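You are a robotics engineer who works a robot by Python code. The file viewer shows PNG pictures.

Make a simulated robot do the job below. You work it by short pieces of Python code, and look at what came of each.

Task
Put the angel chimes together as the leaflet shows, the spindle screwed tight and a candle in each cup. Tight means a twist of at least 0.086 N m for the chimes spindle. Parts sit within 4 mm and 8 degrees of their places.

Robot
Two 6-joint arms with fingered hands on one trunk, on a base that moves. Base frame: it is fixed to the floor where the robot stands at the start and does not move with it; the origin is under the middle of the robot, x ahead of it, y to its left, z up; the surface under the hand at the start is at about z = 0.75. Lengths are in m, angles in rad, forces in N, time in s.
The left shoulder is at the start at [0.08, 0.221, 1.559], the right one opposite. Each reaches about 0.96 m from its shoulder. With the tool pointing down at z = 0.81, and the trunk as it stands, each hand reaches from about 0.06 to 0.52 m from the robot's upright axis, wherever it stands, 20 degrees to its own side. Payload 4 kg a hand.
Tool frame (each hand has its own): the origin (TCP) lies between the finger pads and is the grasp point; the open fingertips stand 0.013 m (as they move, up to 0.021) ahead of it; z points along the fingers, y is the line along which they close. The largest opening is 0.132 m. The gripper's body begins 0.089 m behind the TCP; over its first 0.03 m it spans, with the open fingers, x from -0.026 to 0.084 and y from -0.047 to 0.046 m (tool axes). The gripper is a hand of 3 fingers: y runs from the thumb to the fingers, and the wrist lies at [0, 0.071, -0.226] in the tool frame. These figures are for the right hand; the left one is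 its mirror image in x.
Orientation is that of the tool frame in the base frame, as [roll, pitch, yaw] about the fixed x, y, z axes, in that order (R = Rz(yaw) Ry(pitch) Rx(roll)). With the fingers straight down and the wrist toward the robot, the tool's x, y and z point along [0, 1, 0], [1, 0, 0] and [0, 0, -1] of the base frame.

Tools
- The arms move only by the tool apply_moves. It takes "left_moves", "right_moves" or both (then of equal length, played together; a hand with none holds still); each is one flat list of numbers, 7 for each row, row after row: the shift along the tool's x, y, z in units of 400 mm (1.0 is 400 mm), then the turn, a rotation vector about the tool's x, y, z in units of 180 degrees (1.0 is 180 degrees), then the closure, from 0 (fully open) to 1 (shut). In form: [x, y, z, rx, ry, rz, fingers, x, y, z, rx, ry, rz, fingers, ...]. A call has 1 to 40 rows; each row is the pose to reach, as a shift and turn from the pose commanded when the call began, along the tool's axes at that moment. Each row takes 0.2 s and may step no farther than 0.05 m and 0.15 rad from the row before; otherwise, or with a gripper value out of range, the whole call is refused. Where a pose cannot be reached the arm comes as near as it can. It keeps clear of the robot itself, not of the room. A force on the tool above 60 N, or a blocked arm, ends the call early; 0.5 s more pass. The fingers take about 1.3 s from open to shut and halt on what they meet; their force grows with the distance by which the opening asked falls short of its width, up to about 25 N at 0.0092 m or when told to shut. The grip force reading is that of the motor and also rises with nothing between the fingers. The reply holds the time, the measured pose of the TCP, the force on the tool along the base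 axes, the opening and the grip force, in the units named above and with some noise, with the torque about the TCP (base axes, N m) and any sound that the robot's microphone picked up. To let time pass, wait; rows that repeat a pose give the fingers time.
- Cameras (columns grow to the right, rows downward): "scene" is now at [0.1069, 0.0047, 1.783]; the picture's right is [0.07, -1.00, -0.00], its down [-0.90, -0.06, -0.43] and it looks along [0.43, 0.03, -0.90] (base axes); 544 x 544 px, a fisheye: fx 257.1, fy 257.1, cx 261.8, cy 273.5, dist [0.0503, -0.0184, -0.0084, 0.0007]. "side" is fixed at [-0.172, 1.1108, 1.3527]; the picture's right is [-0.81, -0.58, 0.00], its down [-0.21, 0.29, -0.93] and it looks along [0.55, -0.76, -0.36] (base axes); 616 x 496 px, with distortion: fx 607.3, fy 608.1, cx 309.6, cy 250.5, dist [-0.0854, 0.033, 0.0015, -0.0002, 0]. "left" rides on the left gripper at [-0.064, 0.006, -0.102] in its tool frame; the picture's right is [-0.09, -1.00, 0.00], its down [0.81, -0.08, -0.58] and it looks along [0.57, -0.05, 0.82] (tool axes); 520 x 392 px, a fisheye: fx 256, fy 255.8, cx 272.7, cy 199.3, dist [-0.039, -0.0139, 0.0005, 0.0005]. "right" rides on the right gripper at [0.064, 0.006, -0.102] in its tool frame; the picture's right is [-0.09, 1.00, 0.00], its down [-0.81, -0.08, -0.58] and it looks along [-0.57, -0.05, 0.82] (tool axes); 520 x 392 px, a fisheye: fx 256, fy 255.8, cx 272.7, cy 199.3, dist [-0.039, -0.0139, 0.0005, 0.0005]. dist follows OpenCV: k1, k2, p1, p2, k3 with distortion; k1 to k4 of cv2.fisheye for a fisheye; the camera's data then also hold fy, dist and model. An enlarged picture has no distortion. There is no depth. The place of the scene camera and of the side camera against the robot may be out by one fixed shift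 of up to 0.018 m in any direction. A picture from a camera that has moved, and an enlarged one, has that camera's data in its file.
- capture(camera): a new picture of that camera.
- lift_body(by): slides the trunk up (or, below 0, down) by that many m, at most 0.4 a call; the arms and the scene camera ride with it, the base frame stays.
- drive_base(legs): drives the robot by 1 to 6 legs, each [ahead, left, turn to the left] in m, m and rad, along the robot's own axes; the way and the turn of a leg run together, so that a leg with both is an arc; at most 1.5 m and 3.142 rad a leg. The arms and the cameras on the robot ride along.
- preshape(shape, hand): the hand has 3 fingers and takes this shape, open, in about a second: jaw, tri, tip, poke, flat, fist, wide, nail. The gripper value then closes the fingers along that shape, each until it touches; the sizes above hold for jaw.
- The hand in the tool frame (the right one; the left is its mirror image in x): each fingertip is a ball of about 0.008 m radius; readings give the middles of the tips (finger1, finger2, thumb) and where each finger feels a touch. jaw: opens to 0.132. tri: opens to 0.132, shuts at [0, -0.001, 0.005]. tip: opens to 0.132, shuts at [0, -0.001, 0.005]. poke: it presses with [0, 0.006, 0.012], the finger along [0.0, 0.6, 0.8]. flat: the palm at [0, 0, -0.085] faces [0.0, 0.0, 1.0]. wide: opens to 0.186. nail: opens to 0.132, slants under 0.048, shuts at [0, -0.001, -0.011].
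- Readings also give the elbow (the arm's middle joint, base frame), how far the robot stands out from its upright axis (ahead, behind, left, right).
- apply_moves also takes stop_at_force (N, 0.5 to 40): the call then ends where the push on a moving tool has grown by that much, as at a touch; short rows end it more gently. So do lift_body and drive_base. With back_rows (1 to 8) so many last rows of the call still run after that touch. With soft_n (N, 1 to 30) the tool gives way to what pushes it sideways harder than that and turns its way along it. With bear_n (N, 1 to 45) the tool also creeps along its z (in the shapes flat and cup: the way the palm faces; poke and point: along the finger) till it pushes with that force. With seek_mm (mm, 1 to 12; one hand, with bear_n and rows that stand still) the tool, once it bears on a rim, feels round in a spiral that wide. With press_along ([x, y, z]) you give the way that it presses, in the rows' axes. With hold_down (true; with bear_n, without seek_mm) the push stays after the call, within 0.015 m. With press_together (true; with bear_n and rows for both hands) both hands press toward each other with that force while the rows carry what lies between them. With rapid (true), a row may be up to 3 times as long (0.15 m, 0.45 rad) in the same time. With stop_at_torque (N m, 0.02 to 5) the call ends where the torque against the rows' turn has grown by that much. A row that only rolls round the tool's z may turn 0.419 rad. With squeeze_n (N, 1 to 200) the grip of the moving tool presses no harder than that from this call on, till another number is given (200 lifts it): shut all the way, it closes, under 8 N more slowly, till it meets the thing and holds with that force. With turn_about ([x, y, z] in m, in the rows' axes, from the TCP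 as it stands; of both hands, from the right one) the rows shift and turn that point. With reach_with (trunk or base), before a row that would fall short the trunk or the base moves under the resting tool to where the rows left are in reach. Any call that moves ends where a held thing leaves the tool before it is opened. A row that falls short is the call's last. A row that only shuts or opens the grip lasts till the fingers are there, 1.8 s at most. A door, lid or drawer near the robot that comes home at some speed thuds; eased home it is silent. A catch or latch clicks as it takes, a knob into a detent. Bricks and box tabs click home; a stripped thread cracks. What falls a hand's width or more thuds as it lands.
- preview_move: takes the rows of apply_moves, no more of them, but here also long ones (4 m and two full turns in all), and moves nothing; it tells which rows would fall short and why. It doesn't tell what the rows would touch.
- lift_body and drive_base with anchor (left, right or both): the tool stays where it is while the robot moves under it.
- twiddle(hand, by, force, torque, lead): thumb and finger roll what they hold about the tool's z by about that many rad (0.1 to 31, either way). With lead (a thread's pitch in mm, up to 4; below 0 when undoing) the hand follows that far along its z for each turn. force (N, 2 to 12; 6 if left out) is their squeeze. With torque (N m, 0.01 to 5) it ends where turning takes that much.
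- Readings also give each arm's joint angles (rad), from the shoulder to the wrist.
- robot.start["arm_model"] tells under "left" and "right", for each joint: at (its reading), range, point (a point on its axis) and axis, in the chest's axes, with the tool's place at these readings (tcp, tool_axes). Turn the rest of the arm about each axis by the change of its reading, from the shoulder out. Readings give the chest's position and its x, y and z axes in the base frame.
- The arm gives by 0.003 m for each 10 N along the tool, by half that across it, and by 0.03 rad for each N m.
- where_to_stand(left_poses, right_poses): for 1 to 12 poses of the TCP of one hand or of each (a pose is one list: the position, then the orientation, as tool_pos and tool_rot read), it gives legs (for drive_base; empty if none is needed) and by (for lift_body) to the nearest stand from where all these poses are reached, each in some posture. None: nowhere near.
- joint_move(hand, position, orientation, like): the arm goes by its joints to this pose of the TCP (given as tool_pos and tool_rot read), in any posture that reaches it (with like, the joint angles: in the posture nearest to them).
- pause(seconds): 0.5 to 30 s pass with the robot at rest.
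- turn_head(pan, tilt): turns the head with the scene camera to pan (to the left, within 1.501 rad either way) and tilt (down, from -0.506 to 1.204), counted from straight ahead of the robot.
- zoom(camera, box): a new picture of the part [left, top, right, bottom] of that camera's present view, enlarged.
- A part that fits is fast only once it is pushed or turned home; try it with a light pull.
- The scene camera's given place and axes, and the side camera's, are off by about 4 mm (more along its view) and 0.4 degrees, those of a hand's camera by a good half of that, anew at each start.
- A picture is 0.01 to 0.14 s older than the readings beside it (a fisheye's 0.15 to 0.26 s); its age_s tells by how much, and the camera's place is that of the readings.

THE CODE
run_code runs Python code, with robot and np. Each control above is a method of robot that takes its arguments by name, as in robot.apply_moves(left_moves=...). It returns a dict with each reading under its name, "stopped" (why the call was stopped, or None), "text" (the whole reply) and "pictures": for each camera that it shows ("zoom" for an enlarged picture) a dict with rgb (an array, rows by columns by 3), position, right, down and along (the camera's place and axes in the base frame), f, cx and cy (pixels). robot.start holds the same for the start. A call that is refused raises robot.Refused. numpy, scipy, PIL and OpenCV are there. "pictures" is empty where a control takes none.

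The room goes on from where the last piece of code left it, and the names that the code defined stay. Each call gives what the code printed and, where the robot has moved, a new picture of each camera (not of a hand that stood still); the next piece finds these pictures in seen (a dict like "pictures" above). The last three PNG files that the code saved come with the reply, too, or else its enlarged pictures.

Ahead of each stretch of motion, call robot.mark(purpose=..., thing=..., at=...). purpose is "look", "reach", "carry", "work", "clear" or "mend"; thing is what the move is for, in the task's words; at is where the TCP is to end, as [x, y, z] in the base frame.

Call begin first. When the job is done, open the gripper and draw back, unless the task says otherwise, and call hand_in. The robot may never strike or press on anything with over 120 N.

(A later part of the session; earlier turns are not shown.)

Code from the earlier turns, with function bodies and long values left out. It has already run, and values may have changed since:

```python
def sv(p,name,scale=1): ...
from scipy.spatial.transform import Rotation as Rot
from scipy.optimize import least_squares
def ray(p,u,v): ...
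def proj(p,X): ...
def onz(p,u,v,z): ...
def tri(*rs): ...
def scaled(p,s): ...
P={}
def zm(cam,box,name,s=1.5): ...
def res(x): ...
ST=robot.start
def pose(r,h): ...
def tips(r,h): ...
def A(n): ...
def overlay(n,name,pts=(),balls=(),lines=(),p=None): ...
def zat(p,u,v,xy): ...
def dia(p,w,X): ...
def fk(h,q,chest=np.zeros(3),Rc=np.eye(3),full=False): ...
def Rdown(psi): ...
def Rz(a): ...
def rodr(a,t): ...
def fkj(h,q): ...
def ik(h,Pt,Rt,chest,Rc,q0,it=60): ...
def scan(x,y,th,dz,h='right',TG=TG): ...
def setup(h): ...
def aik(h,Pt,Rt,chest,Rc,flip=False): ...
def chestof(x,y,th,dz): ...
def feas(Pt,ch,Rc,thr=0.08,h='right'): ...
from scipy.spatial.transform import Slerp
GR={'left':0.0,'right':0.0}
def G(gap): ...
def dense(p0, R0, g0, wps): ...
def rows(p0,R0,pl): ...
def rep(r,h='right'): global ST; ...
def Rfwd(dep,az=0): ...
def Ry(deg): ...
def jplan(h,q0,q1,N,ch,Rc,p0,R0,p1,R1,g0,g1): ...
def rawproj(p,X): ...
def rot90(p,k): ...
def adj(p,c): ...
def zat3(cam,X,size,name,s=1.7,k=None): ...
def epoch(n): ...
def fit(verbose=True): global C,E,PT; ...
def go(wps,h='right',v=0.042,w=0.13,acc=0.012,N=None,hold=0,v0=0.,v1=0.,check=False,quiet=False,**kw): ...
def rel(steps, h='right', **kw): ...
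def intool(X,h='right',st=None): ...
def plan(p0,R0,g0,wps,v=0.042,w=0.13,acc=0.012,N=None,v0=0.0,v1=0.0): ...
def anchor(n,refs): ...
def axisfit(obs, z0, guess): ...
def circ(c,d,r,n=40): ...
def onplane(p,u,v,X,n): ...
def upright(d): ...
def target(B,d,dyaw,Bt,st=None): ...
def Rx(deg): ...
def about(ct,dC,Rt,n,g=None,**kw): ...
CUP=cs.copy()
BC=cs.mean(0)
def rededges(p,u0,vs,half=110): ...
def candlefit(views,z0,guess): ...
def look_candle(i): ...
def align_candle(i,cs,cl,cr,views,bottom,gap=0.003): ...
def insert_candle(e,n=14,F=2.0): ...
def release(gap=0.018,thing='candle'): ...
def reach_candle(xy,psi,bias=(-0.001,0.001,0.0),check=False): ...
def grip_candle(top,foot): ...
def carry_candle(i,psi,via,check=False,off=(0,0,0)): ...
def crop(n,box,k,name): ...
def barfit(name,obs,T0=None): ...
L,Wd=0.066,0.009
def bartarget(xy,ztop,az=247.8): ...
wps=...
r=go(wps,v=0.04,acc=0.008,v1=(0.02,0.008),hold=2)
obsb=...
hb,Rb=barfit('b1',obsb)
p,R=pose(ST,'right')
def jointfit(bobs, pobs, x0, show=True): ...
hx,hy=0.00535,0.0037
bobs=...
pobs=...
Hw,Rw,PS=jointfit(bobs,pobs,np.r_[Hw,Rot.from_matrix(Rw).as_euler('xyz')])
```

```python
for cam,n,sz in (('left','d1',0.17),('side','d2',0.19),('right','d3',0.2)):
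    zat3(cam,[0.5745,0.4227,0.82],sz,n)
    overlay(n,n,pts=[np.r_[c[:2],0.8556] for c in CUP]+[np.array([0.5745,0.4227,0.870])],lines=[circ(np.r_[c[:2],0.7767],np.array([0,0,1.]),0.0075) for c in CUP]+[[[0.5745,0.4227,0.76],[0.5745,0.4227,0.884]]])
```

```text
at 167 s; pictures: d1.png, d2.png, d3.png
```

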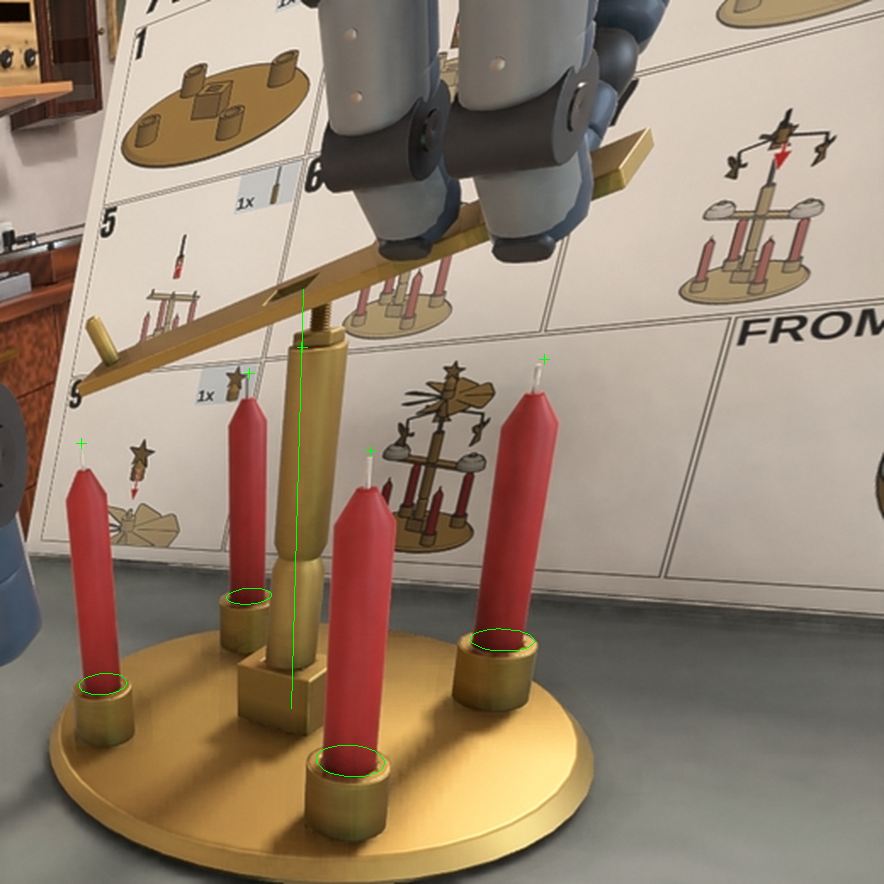

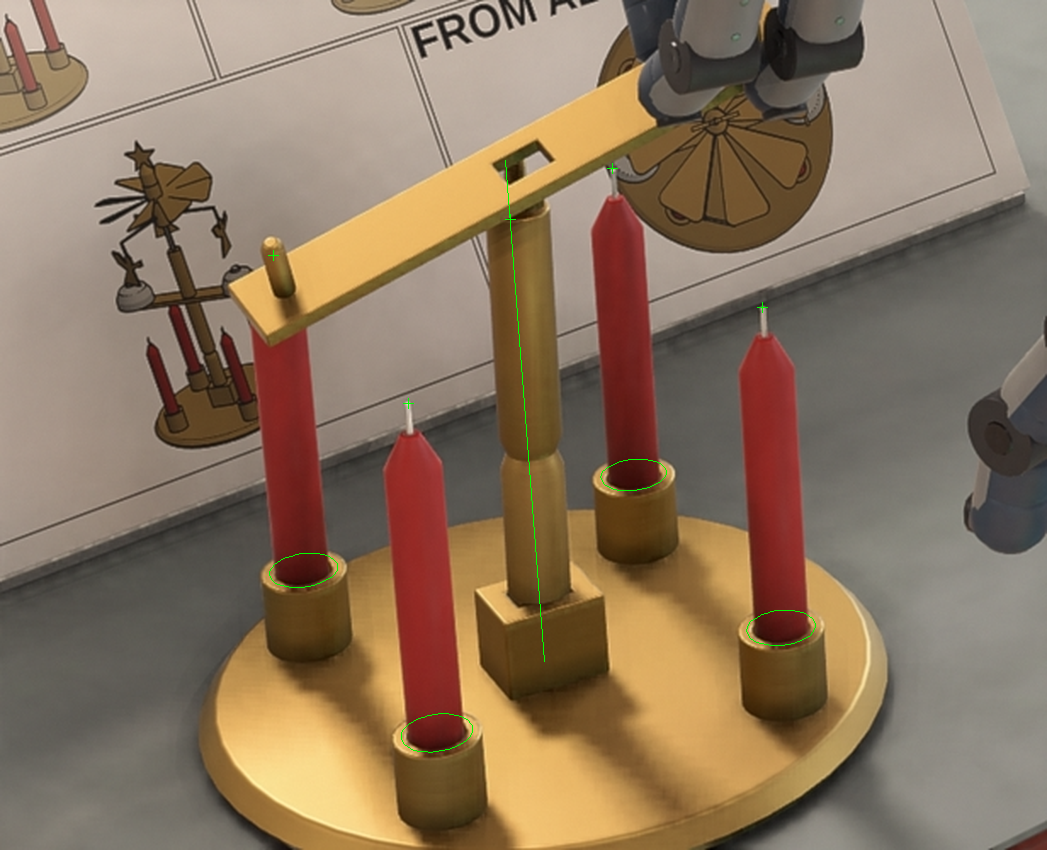

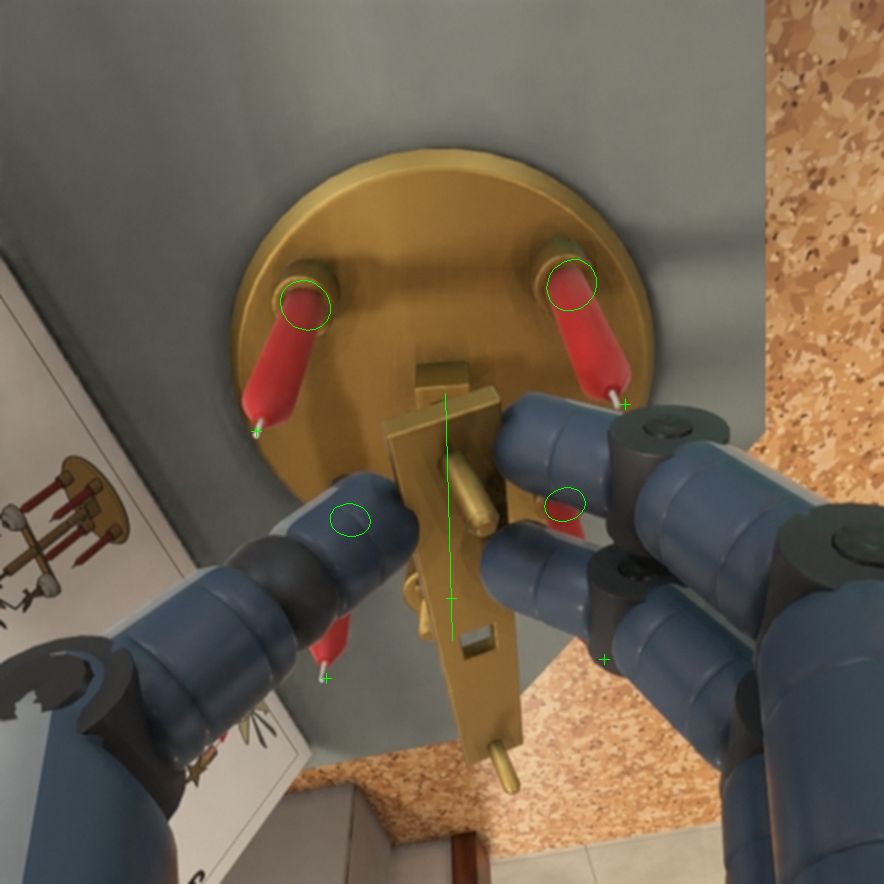

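```python
p0,R0=pose(ST,'right'); hb=R0.T@(Hw-p0); Rb=R0.T@Rw
S=PS+[0,0,0.0142]; s0=Rw.T@(S-Hw); s1=np.array([0.0,0.0,-0.0035])
Rl=Rz(np.radians(248.5)); sl=Slerp([0,1],Rot.from_matrix(np.array([Rw,Rl])))
pl=[]
n=9
for t in np.arange(1,n+1)/n:
    Rwt=sl(t).as_matrix(); ts=min(1,t*1.25)**0.7; st=s0+(s1-s0)*np.array([ts,ts,t]); Ht=S-Rwt@st; R=Rwt@Rb.T; pl.append((Ht-R@hb,R,GR['right']))
pl+=[pl[-1]]*2
for q_ in pl: print(q_[0],q_[1][:,2])
ch=np.array(ST['chest position']); Rc=np.array(ST['chest axes']).T
print([round(float(aik('right',p,R,ch,Rc)[1]),2) for p,R,g in pl]); print(robot.preview_move(right_moves=rows(p0,R0,pl))['text'].split('\n')[0])
```

```text
[0.5575 0.3806 0.903 ] [-0.0122  0.1023 -0.9947]
[0.5589 0.3794 0.9023] [-0.0305  0.1399 -0.9897]
[0.5601 0.3782 0.9014] [-0.0483  0.1773 -0.983 ]
[0.5612 0.3772 0.9004] [-0.0657  0.2146 -0.9745]
[0.5621 0.3762 0.8992] [-0.0827  0.2517 -0.9643]
[0.563  0.3753 0.898 ] [-0.0991  0.2886 -0.9523]
[0.5637 0.3744 0.8967] [-0.1149  0.325  -0.9387]
[0.5637 0.374  0.8952] [-0.1303  0.3611 -0.9234]
[0.5636 0.3737 0.8937] [-0.145   0.3966 -0.9065]
[0.5636 0.3737 0.8937] [-0.145   0.3966 -0.9065]
[0.5636 0.3737 0.8937] [-0.145   0.3966 -0.9065]
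[0.42, 0.43, 0.44, 0.45, 0.46, 0.47, 0.49, 0.5, 0.52, 0.52, 0.52]
every row is in reach
at 167 s; pictures: scene, side
```

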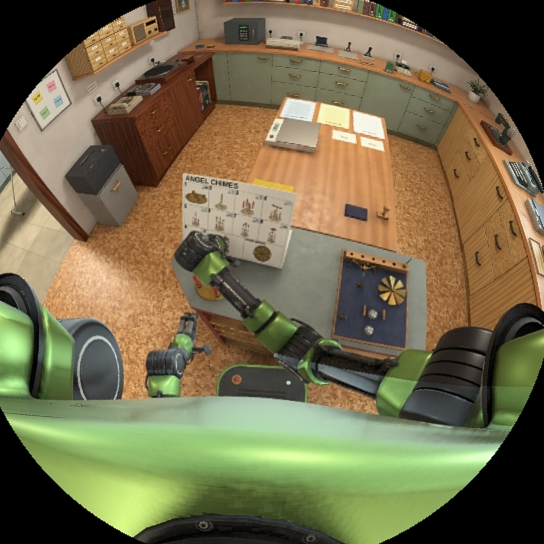

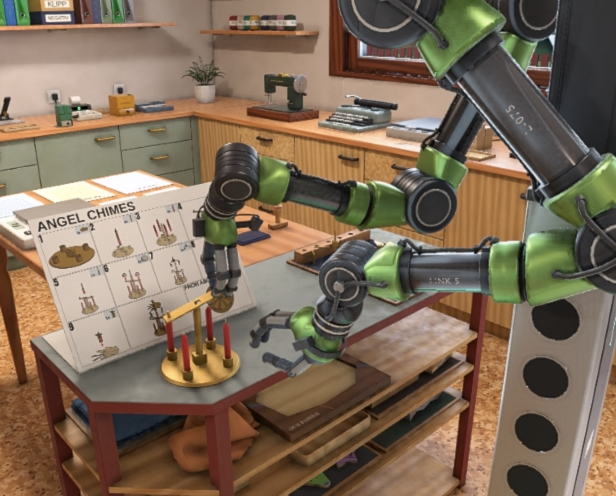

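```python
pl2=[(p_+np.array([0,0,0.0012*min(1,(i+1)/3)]),R_,g_) for i,(p_,R_,g_) in enumerate(pl)]
robot.mark(purpose='carry',thing='bell bar',at=[0.562,0.376,0.880])
r=robot.apply_moves(right_moves=rows(p0,R0,pl2),stop_at_force=2.5); rep(r); print(r['right_fingertips'])
p,R=pose(ST,'right')
zat3('right',p+R@np.array([-0.02,0,0.016]),0.11,'b1'); zat3('left',[0.577,0.4207,0.882],0.12,'b2'); zat3('side',[0.577,0.4207,0.882],0.15,'b3');
```

```text
t=169.3 stop=None right p=[0.5624 0.3731 0.8934] psi=158.1 z=[-0.1517  0.395  -0.9061] F=[0.2, 0.4, 0.4] M=[0.0, 0.02, 0.01] gap=0.0101 gf=10.4 q=[-0.721, 0.276, 0.0, 1.637, -0.25, -1.503, -1.908]
   | left_mean force: [0.3, 0.06, 0.07] | right_mean force: [0.65, 0.35, -0.68] | right_touch: [[0.0107, 0.0081, 0.0032], [-0.0064, 0.0022, 0.0111], [0.0013, -0.0081, 0.0058]] | right joints allow a turn about the tool's z of: [0.873, -0.873]
[[0.0122, 0.0143, 0.0047], [-0.0119, 0.005, 0.0029], [0.0002, -0.0153, 0.0039]]
at 169 s; pictures: scene, right, side, b1.png, b2.png, b3.png
```

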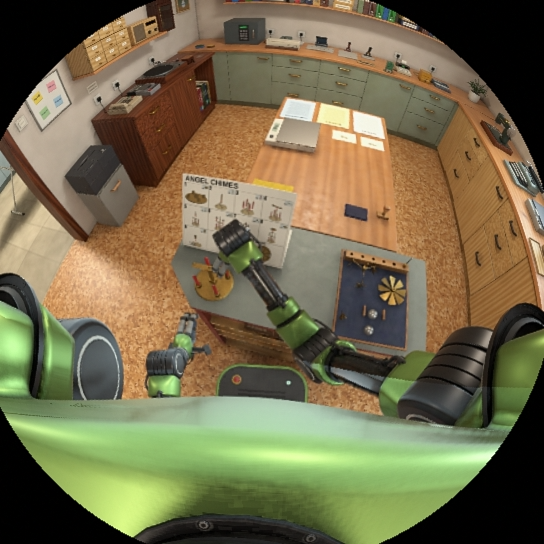

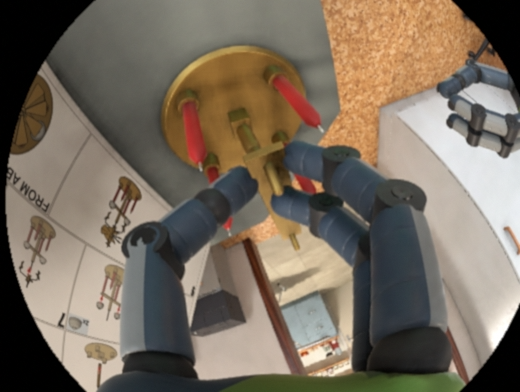

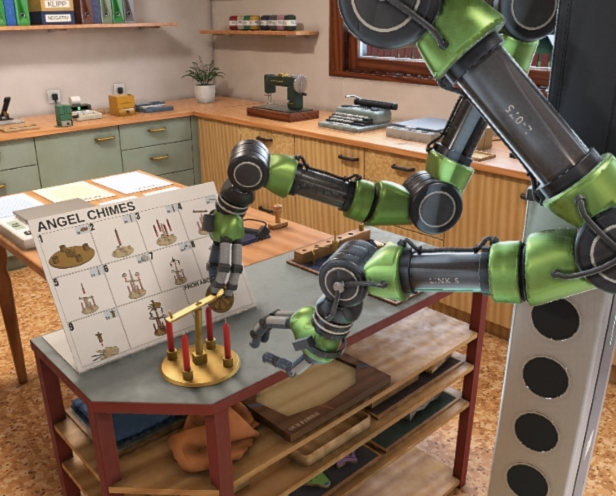

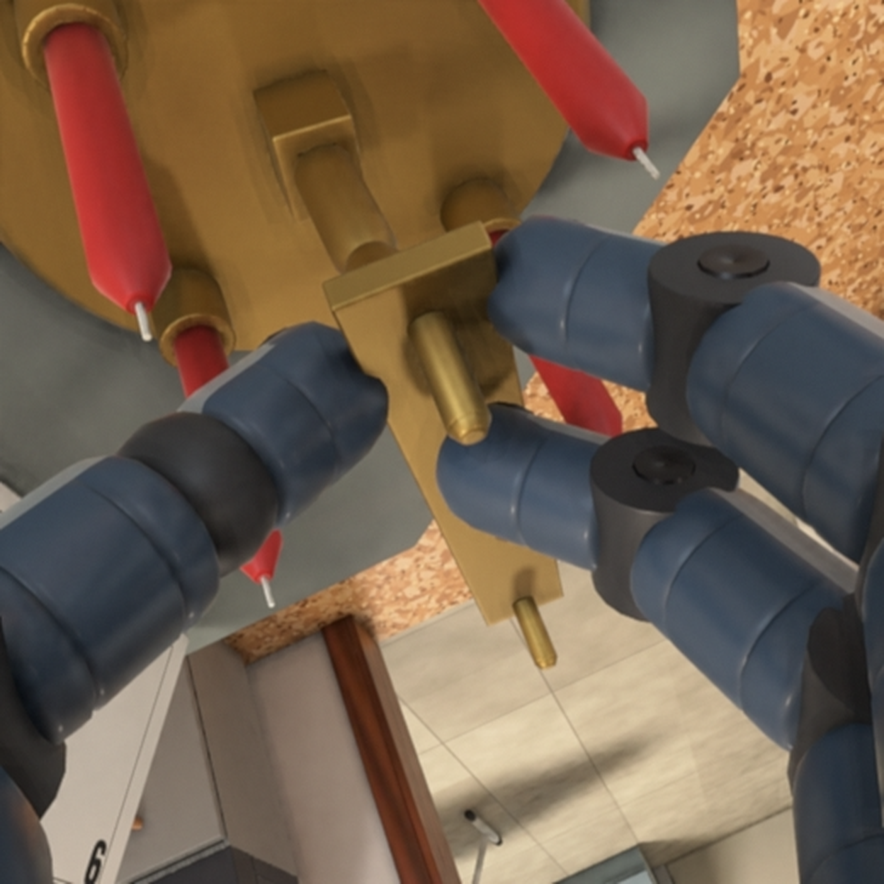

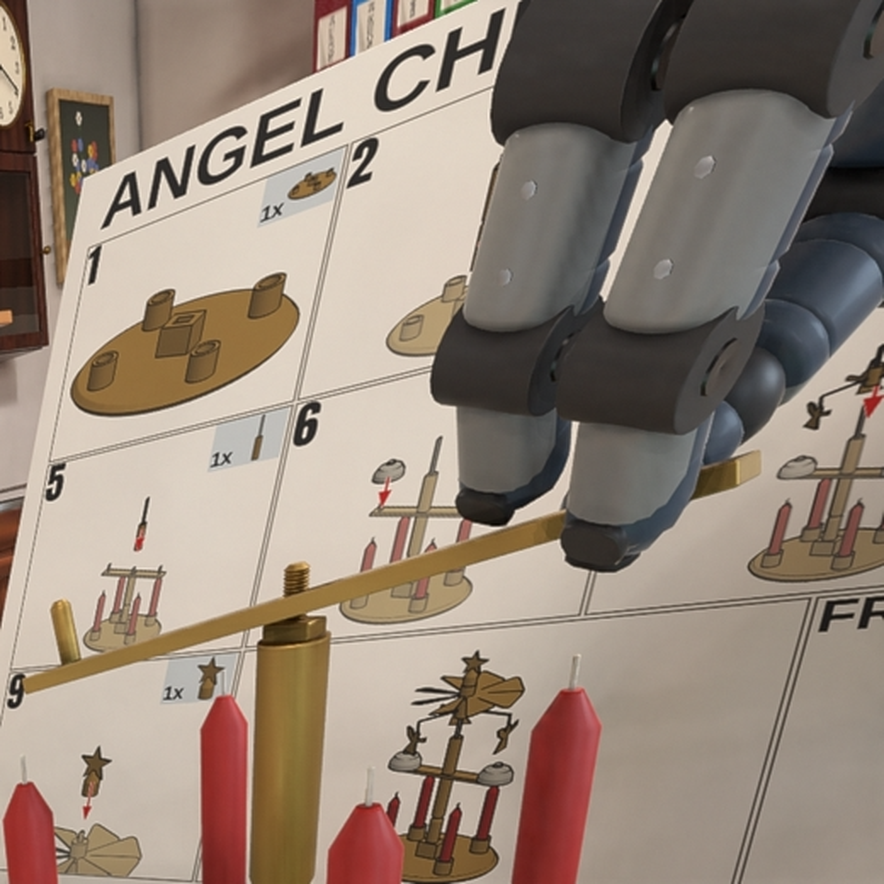

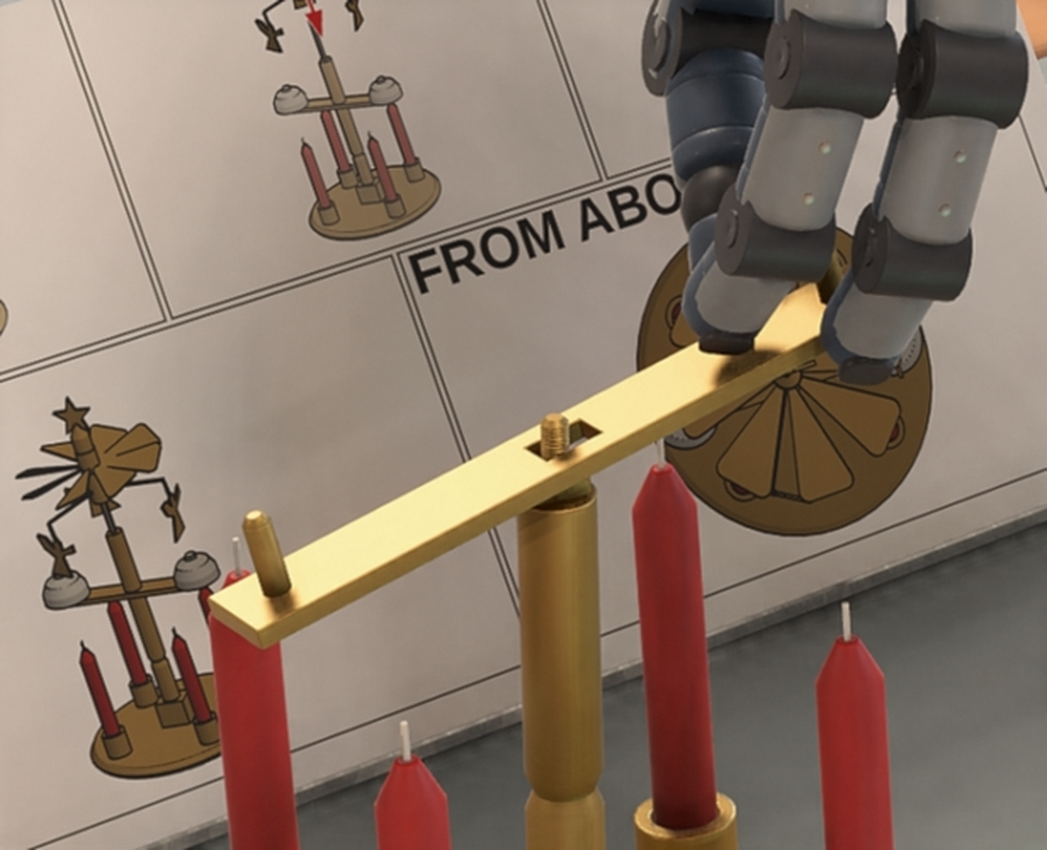

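```python
zat3('left',[0.578,0.4197,0.877],0.04,'c2'); zat3('side',[0.578,0.4197,0.877],0.06,'c3'); zat3('scene',[0.578,0.4197,0.877],0.16,'c4');
```

```text
at 169 s; pictures: c2.png, c3.png, c4.png
```

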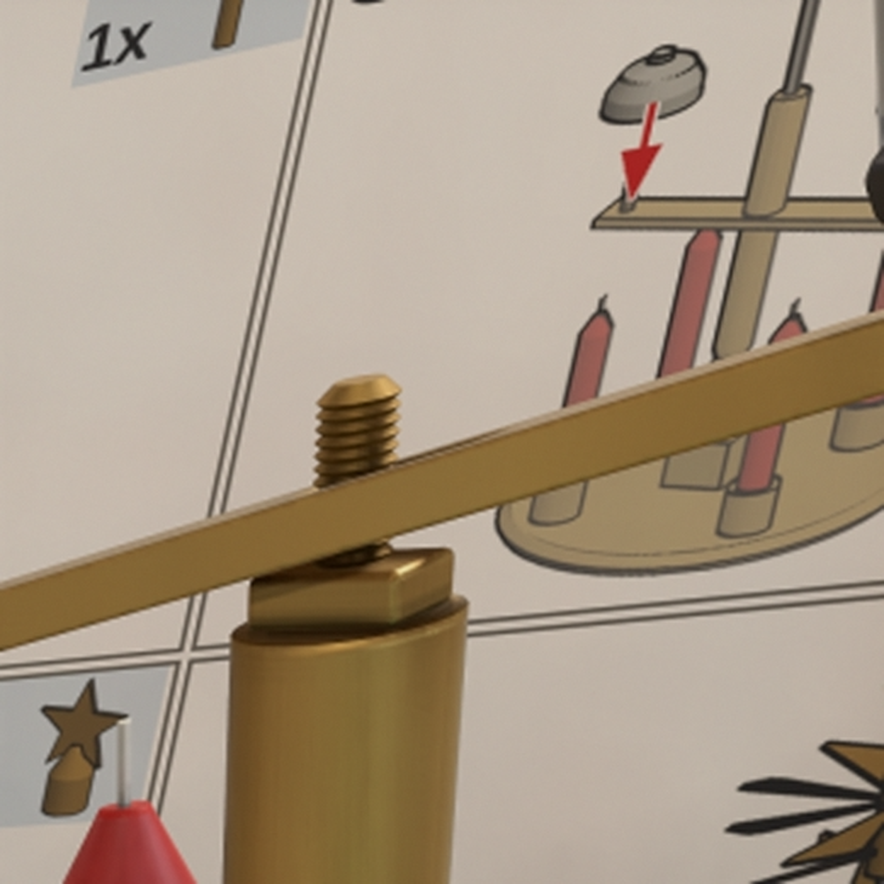

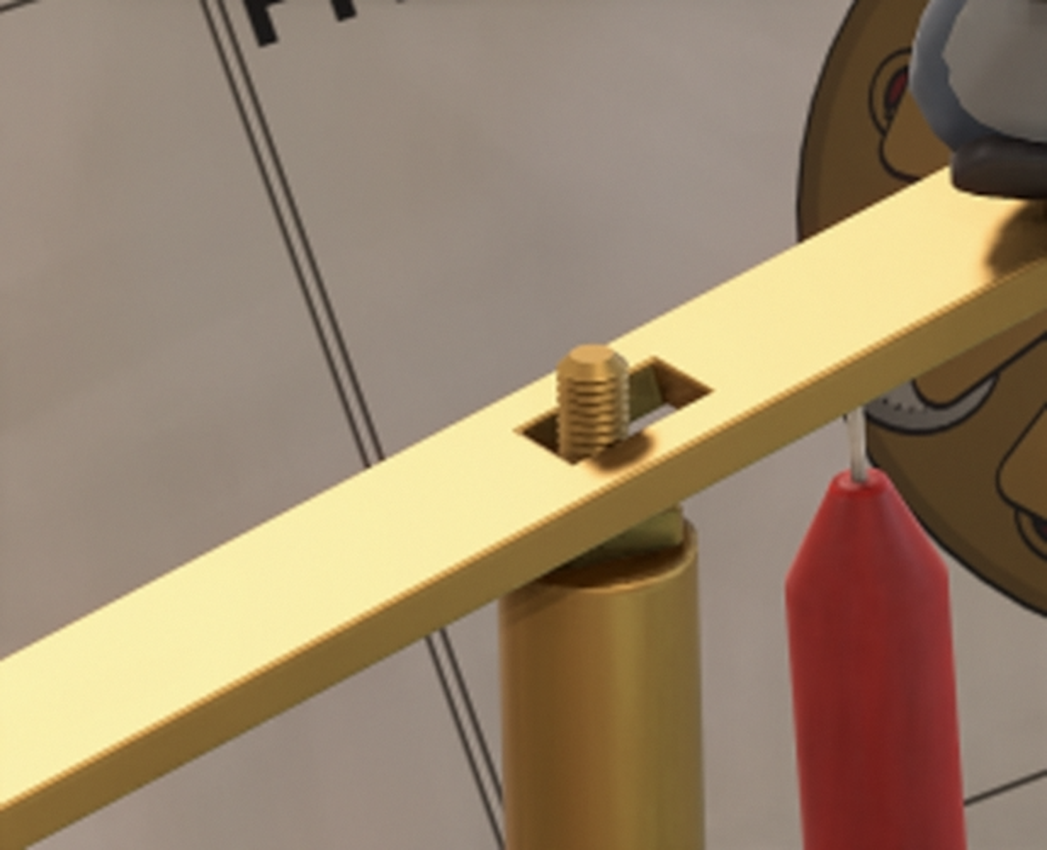

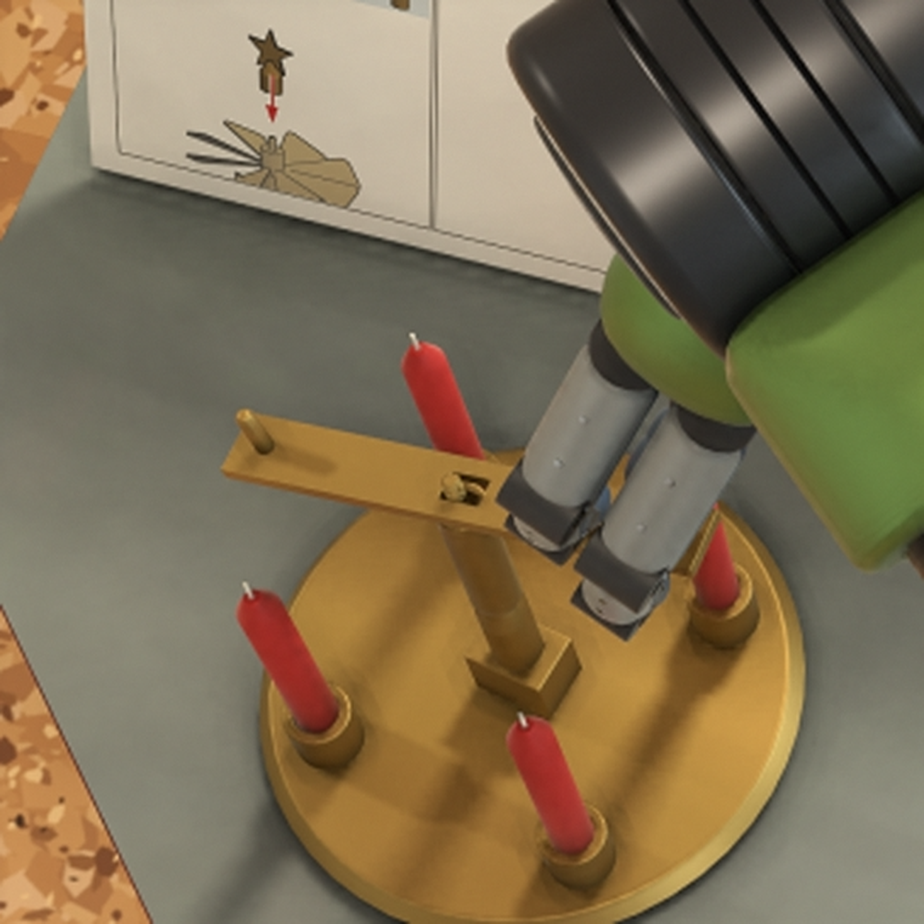

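```python
def jointfit(bobs,pobs,x0,show=True):
    cams={n:A(n) for n in set([o[0] for o in bobs]+[o[0] for o in pobs])}
    def f(x):
        Rw=Rot.from_euler('xyz',x[3:6]).as_matrix(); out=[]
        off={'right':np.zeros(3),'left':x[9:12],'side':x[12:15],'scene':x[15:18]}
        for n,X,u,v in bobs:
            o,e=ray(cams[n],u,v); W=x[:3]+Rw@np.array(X)+off[P[n]['cam']]; d=W-o; out+=list((d-(d@e)*e)*1000)
        for n,z,u,v in pobs:
            o,e=ray(cams[n],u,v); W=x[6:9]+off[P[n]['cam']]
            if z is None:
                nn=np.cross([0,0,1],e); out.append((W-o)@nn/np.linalg.norm(nn)*1000)
            else:
                d=W+[0,0,z]-o; out+=list((d-(d@e)*e)*1000)
        out+=list(x[9:18]*1000*0.05)
        return np.array(out)
    s=least_squares(f,np.r_[x0,0.5745,0.4248,0.867,np.zeros(9)]); x=s.x
    Rw=Rot.from_euler('xyz',x[3:6]).as_matrix()
    if show: print('rms',np.sqrt(np.mean(s.fun**2)).round(2),'max',np.abs(s.fun).max().round(2),'hole',x[:3],'rpy',np.degrees(x[3:6]),'post shoulder',x[6:9],'offs',x[9:18]); print('key top in bar frame',Rw.T@(x[6:9]+[0,0,0.003]-x[:3]))
    return x[:3],Rw,x[6:9]
bobs=[('b1',(L,Wd,0),332,311),('b1',(L,-Wd,0),492,248),('b1',(-L,Wd,0),488,624),('b1',(-L,-Wd,0),563,595),('b1',(0.056,0,0.015),468,430),('b1',(-0.056,0,0.015),545,662),
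 ('c3',(-hx,hy,0),513,431),('c3',(hx,hy,0),655,357),('c3',(hx,-hy,0),714,390),('c3',(-hx,-hy,0),573,465),
 ('b3',(-L,Wd,0),209,601),('b3',(-L,-Wd,0),262,632),('b3',(-0.056,0,0.015),255,515),('b2',(-0.056,0,0.015),60,602),('b2',(L,Wd,0),761,451),('b2',(L,-Wd,0),738,457),('b2',(-L,-Wd,0),26,678),
 ('c4',(-L,-Wd,0),221,467),('c4',(-0.056,0,0.015),245,415),('c4',(-hx,-hy,0),438,498),('c4',(hx,-hy,0),480,507),('c4',(hx,hy,0),492,478)]
pobs=[('c2',0.0142,361,378),('c3',0.0142,592,354),('c4',0.0142,453,484),('c2',None,351,600),('c3',None,598,560)]
Hw,Rw,PS=jointfit(bobs,pobs,np.r_[Hw,0,-0.17,np.radians(-111)])
for t in tips(ST,'right'): print(Rw.T@(t-Hw))
```

```text
rms 0.32 max 0.89 hole [0.5713 0.4213 0.8807] rpy [  -2.8564  -10.4393 -103.5678] post shoulder [0.5703 0.4238 0.872 ] offs [ 0.0002 -0.0026 -0.0019 -0.0013 -0.0027 -0.0007 -0.0037 -0.004   0.0037]
key top in bar frame [-0.0032 -0.0013 -0.0053]
[ 0.0574 -0.0147 -0.002 ]
[ 0.0384 -0.0004  0.0083]
[ 0.0499  0.0163 -0.0038]
at 169 s; pictures: none, as the robot has not moved
```

```python
def barmove(Hw,Rw,Ht,Rwt,n,hold=2,run=True,**kw):
    p0,R0=pose(ST,'right'); hb=R0.T@(Hw-p0); Rb=R0.T@Rw; sl=Slerp([0,1],Rot.from_matrix(np.array([Rw,Rwt]))); pl=[]
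    for t in np.arange(1,n+1)/n:
        R=sl(t).as_matrix()@Rb.T; pl.append((Hw+t*(Ht-Hw)-R@hb,R,GR['right']))
    pl+=[pl[-1]]*hold
    print('TCP to',pl[-1][0],pl[-1][1][:,2])
    if not run: print(robot.preview_move(right_moves=rows(p0,R0,pl))['text'].split('\n')[0]); return
    r=robot.apply_moves(right_moves=rows(p0,R0,pl),**kw); rep(r); print(r['right_fingertips']); p,R=pose(r,'right'); print('hole if rigid',p+R@hb,Rot.from_matrix(R@Rb).as_euler('xyz',degrees=True)); return r
Rk=Rz(np.radians(247.8))
Rwt=Rot.from_euler('xyz',[-0.5,-4,247.8],degrees=True).as_matrix()
Ht=Hw+Rk@np.array([-0.0035,-0.002,-0.0015])
barmove(Hw,Rw,Ht,Rwt,6,run=False)
r=barmove(Hw,Rw,Ht,Rwt,6,stop_at_force=2.5)
p,R=pose(ST,'right')
zat3('right',p+R@np.array([-0.02,0,0.016]),0.11,'b1'); zat3('left',[0.573,0.4217,0.877],0.12,'b2'); zat3('side',[0.573,0.4217,0.877],0.15,'b3');
zat3('left',[0.572,0.422,0.877],0.04,'c2'); zat3('side',[0.572,0.422,0.877],0.06,'c3'); zat3('scene',[0.572,0.422,0.877],0.16,'c4');
```

```text
TCP to [0.5542 0.378  0.8864] [-0.0217  0.4918 -0.8704]
every row is in reach
TCP to [0.5542 0.378  0.8864] [-0.0217  0.4918 -0.8704]
t=171.1 stop=None right p=[0.5551 0.378  0.8859] psi=151.7 z=[-0.0201  0.4951 -0.8686] F=[0.7, -0.1, 0.1] M=[0.02, 0.02, -0.02] gap=0.0101 gf=10.2 q=[-0.754, 0.183, 0.0, 1.709, -0.309, -1.417, -1.702]
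   | left_mean force: [0.19, 0.22, 0.2] | right_mean force: [0.09, 0.36, -0.25] | right_touch: [[0.0095, 0.0079, 0.004], [-0.0074, 0.0016, 0.0109], [0.0019, -0.0095, 0.0047]] | right joints allow a turn about the tool's z of: [1.047, -1.047]
[[0.0122, 0.0143, 0.0047], [-0.0117, 0.0037, 0.0013], [0.0002, -0.0153, 0.0039]]
hole if rigid [0.5718 0.4253 0.8788] [  -0.5612   -3.799  -112.3467]
at 171 s; pictures: scene, right, side, c2.png, c3.png, c4.png
```

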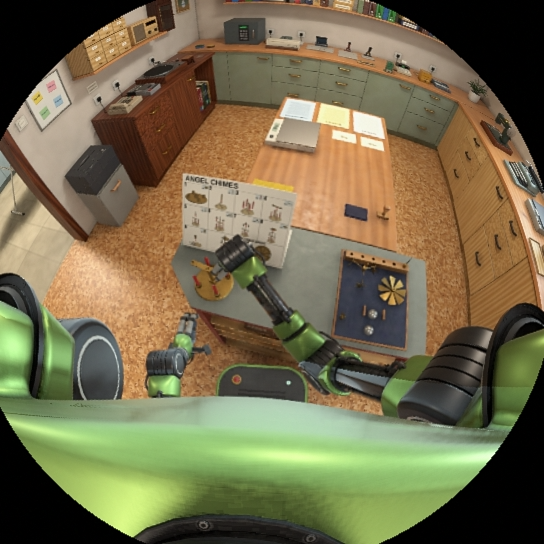

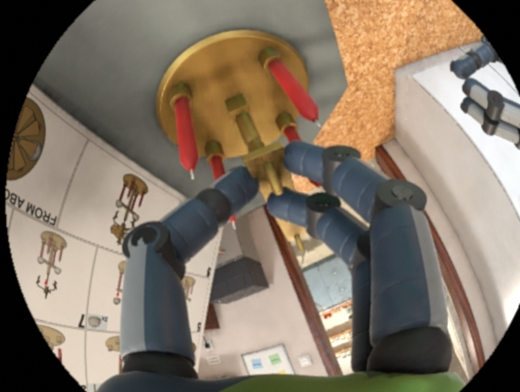

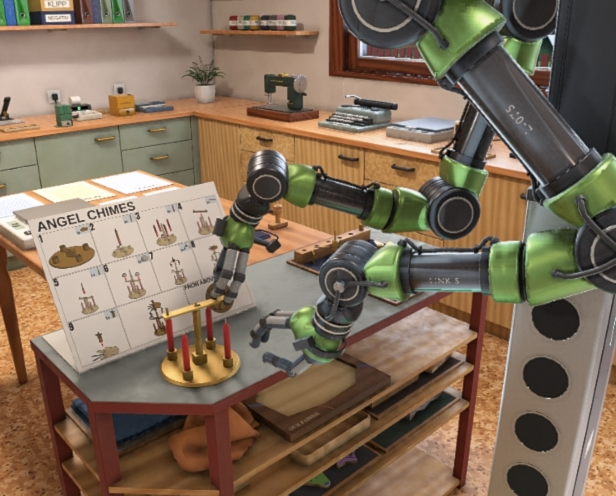

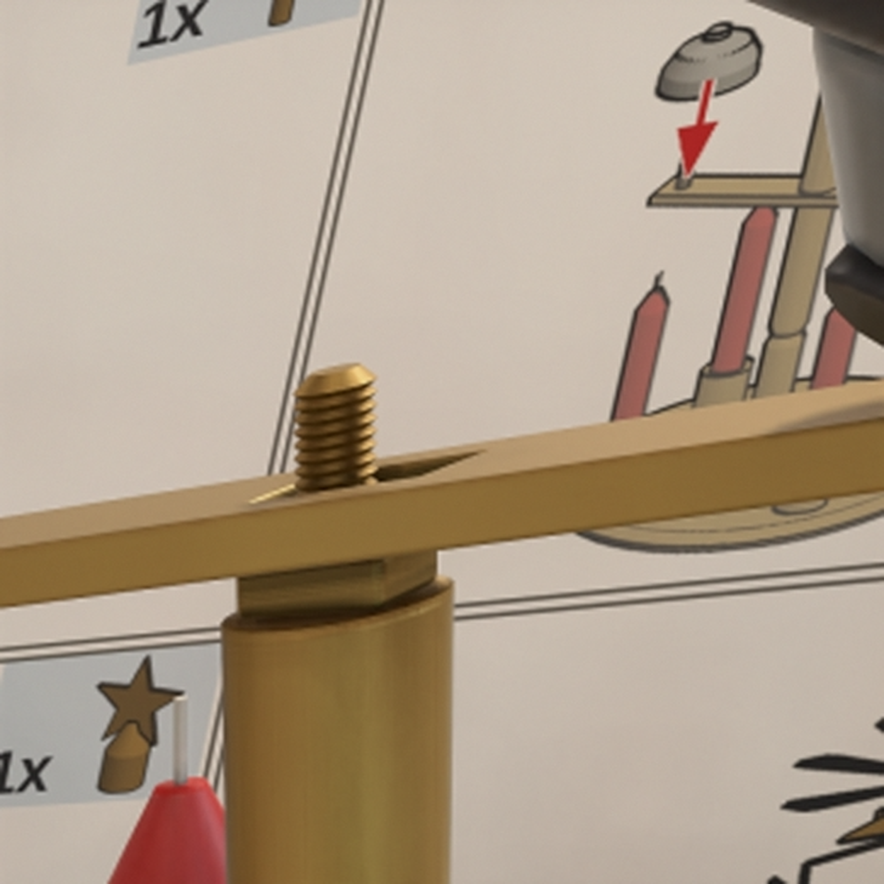

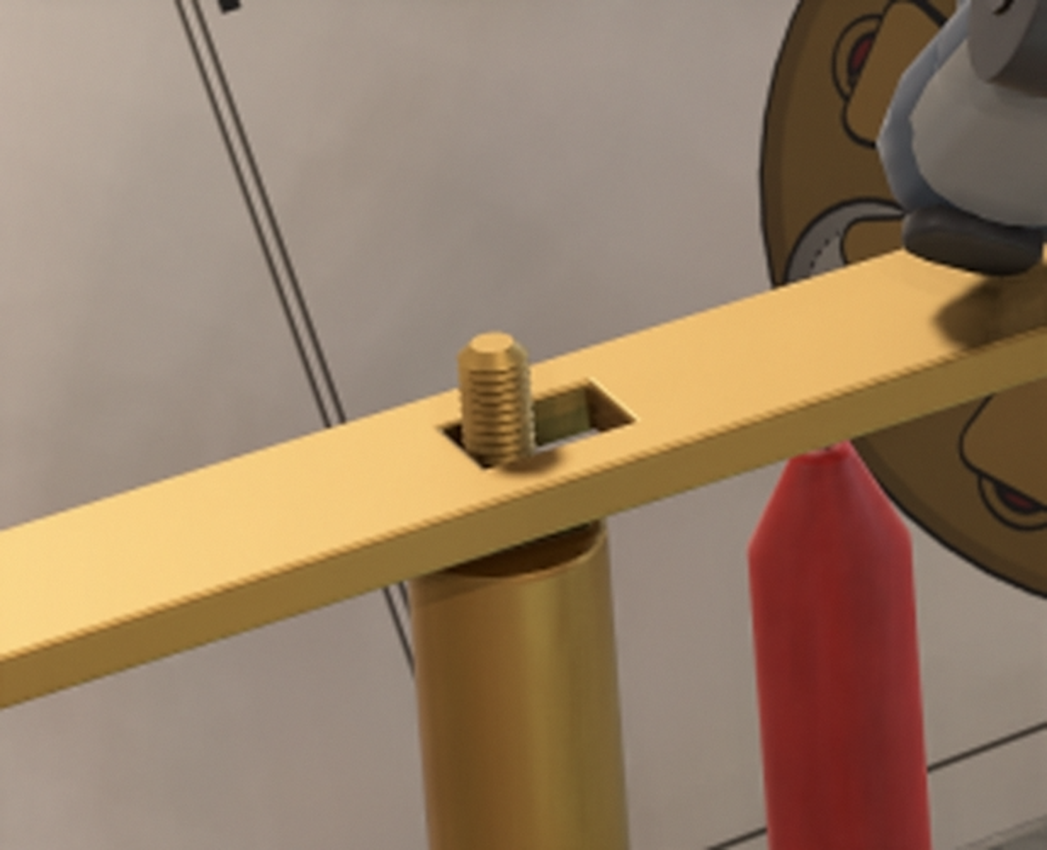

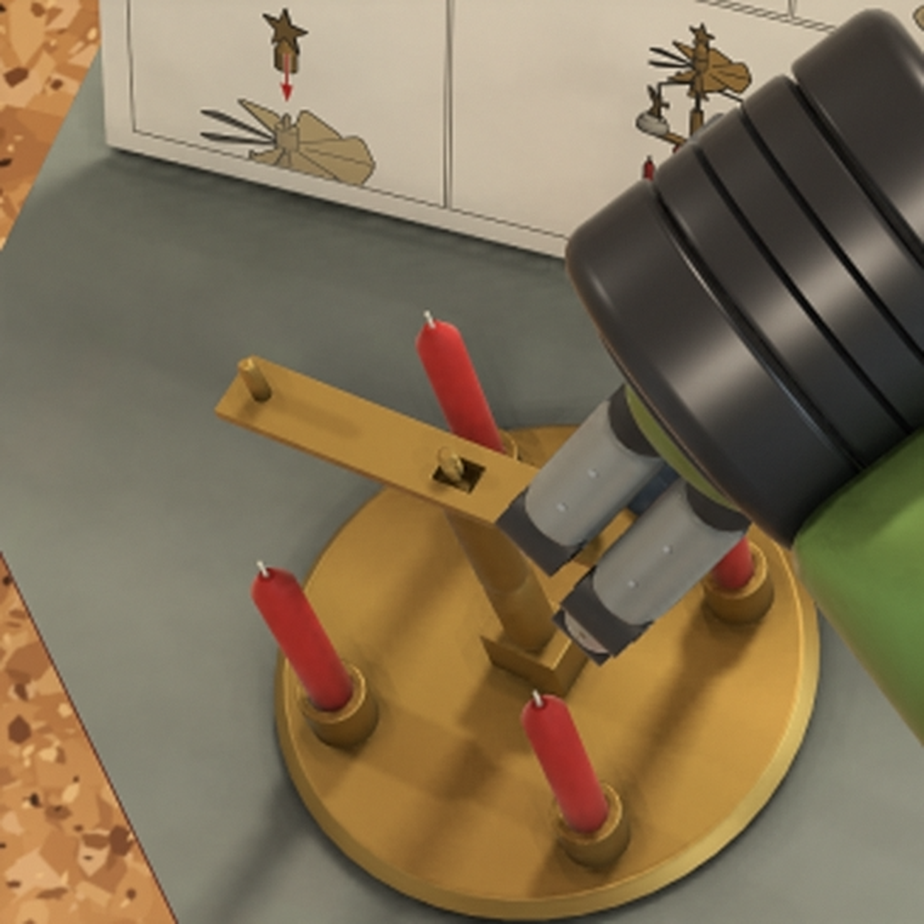

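```python
for n in ('b1','b2','b3'): sv(P[n],n+'.png')
```

```text
at 171 s; pictures: b1.png, b2.png, b3.png
```

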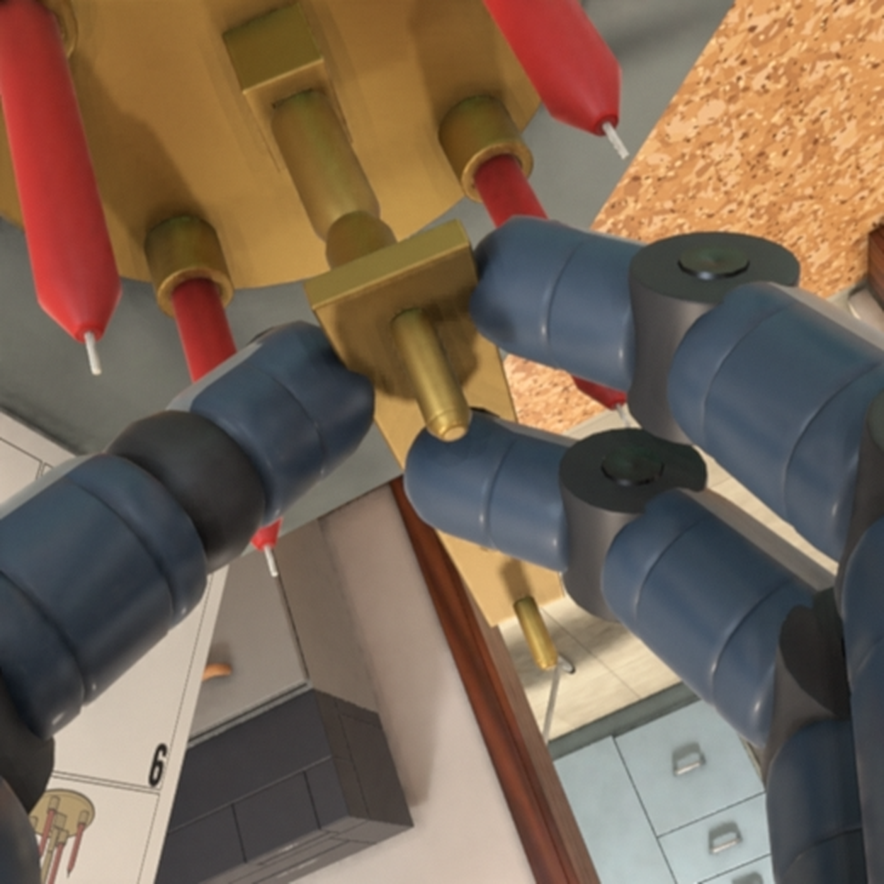

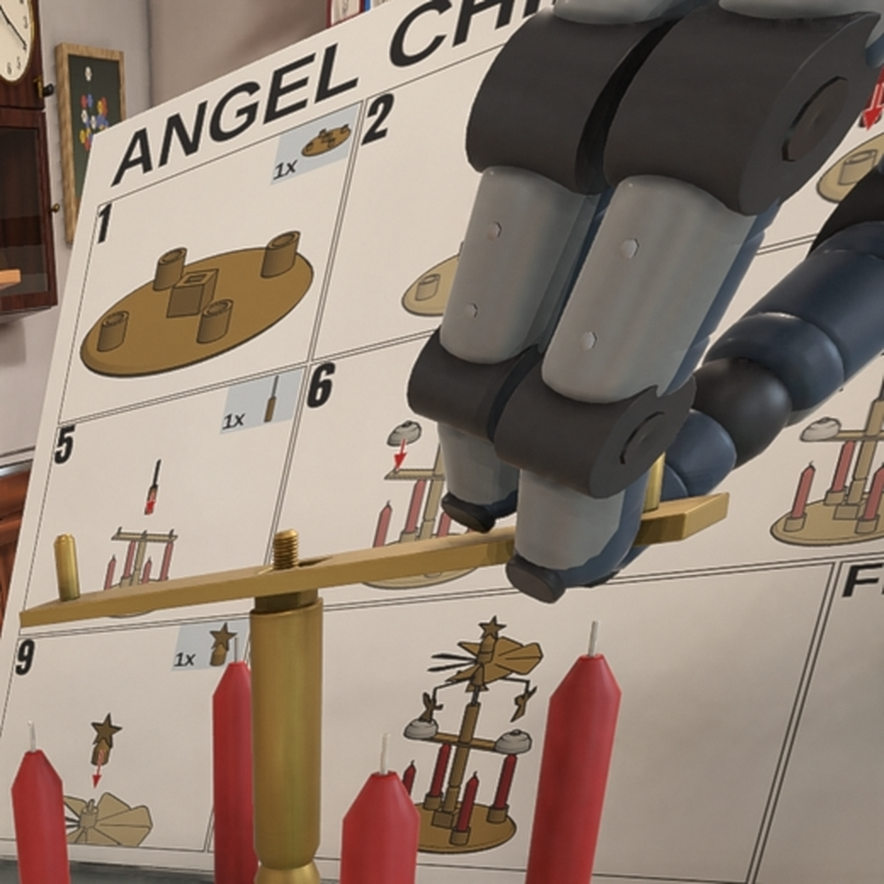

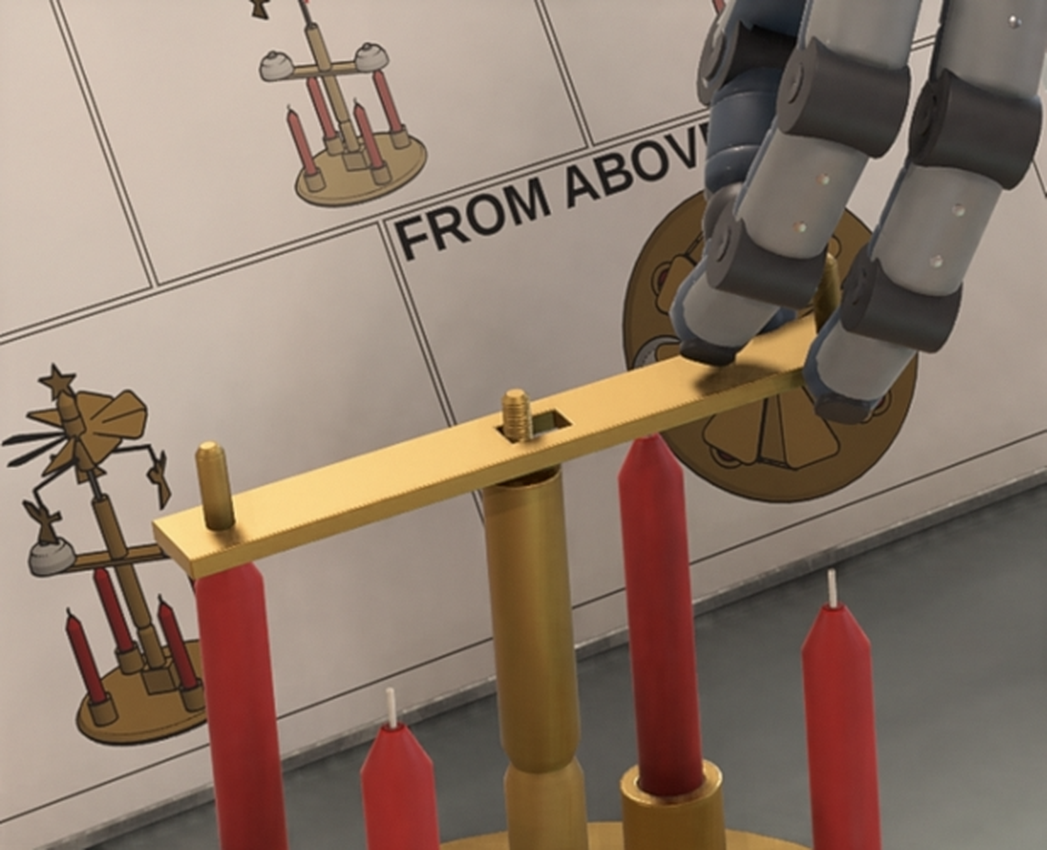

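```python
bobs=[('b1',(L,Wd,0),314,310),('b1',(L,-Wd,0),471,245),('b1',(-L,Wd,0),491,627),('b1',(-L,-Wd,0),566,595),('b1',(0.056,0,0.015),451,428),('b1',(-0.056,0,0.015),548,663),
 ('c3',(-hx,hy,0),437,428),('c3',(hx,hy,0),591,379),('c3',(hx,-hy,0),638,421),('c3',(-hx,-hy,0),484,470),
 ('b3',(-L,Wd,0),152,522),('b3',(-L,-Wd,0),191,563),('b3',(-0.056,0,0.015),208,446),('b2',(-0.056,0,0.015),63,536),('b2',(L,Wd,0),728,493),('b2',(L,-Wd,0),686,512),('b2',(-L,-Wd,0),22,613),
 ('c2',(-hx,-hy,0),250,502),('c2',(hx,hy,0),485,451),
 ('c4',(-L,-Wd,0),215,411),('c4',(-0.056,0,0.015),246,364),('c4',(-hx,-hy,0),432,478),('c4',(hx,-hy,0),468,494),('c4',(hx,hy,0),486,471)]
pobs=[('c2',0.0142,338,368),('c3',0.0142,492,341),('c4',0.0142,447,458),('c2',None,338,610),('c3',None,508,560)]
Hw,Rw,PS=jointfit(bobs,pobs,np.r_[Hw,0,-0.07,np.radians(-111)])
for t in tips(ST,'right'): print(Rw.T@(t-Hw))
T=tri(ray(A('c2'),338,368),ray(A('c3'),492,341)); print(T)
T=T[0] if isinstance(T,tuple) else T
print('stud top from base centre, key axes',Rk.T@(np.array(T)-np.r_[BC[:2],0.884]))
```

```text
rms 0.28 max 0.92 hole [0.5714 0.4247 0.8793] rpy [  -0.277    -2.8497 -110.3629] post shoulder [0.5727 0.4267 0.8718] offs [-0.0015 -0.0009 -0.0017 -0.0049  0.0012  0.0008 -0.0044 -0.0016  0.0019]
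key top in bar frame [-0.0025  0.0006 -0.0044]
[ 0.0562 -0.0164 -0.0014]
[0.0386 0.     0.0093]
[ 0.0498  0.0148 -0.0036]
(array([0.5707, 0.4255, 0.8849]), [np.float64(0.4), np.float64(0.4)])
stud top from base centre, key axes [-0.001  -0.0037  0.0009]
at 171 s; pictures: none, as the robot has not moved
```

```python
Rwt=Rot.from_euler('xyz',[-0.3,-1.5,248.3],degrees=True).as_matrix()
Ht=Hw+Rk@np.array([-0.0055,0.0004,-0.0018])
r=barmove(Hw,Rw,Ht,Rwt,5,stop_at_force=2.5)
p,R=pose(ST,'right')
zat3('right',p+R@np.array([-0.02,0,0.016]),0.11,'b1'); zat3('left',[0.573,0.4257,0.877],0.12,'b2'); zat3('side',[0.573,0.4257,0.877],0.15,'b3');
zat3('left',[0.572,0.427,0.877],0.04,'c2'); zat3('side',[0.572,0.427,0.877],0.06,'c3'); zat3('scene',[0.572,0.427,0.877],0.16,'c4');
```

```text
TCP to [0.5564 0.3832 0.8829] [-0.0013  0.5144 -0.8575]
t=172.7 stop=None right p=[0.5565 0.3813 0.8835] psi=150.5 z=[ 0.0007  0.515  -0.8572] F=[-0.7, -1.7, 1.2] M=[0.01, -0.03, -0.03] gap=0.0102 gf=10.1 q=[-0.759, 0.178, 0.0, 1.702, -0.316, -1.398, -1.656]
   | left_mean force: [0.1, -0.27, 0.11] | right_mean force: [-0.04, -0.32, 0.65] | right_touch: [[0.0106, 0.0084, 0.0034], [-0.0065, 0.0012, 0.0109], [0.0021, -0.0087, 0.0052]] | right joints allow a turn about the tool's z of: [1.047, -1.047]
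[[0.0122, 0.0143, 0.0047], [-0.0117, 0.0037, 0.0013], [0.0002, -0.0153, 0.0039]]
hole if rigid [0.5741 0.4277 0.8781] [  -0.3257   -1.4687 -111.9447]
at 173 s; pictures: scene, right, side, c2.png, c3.png, c4.png
```

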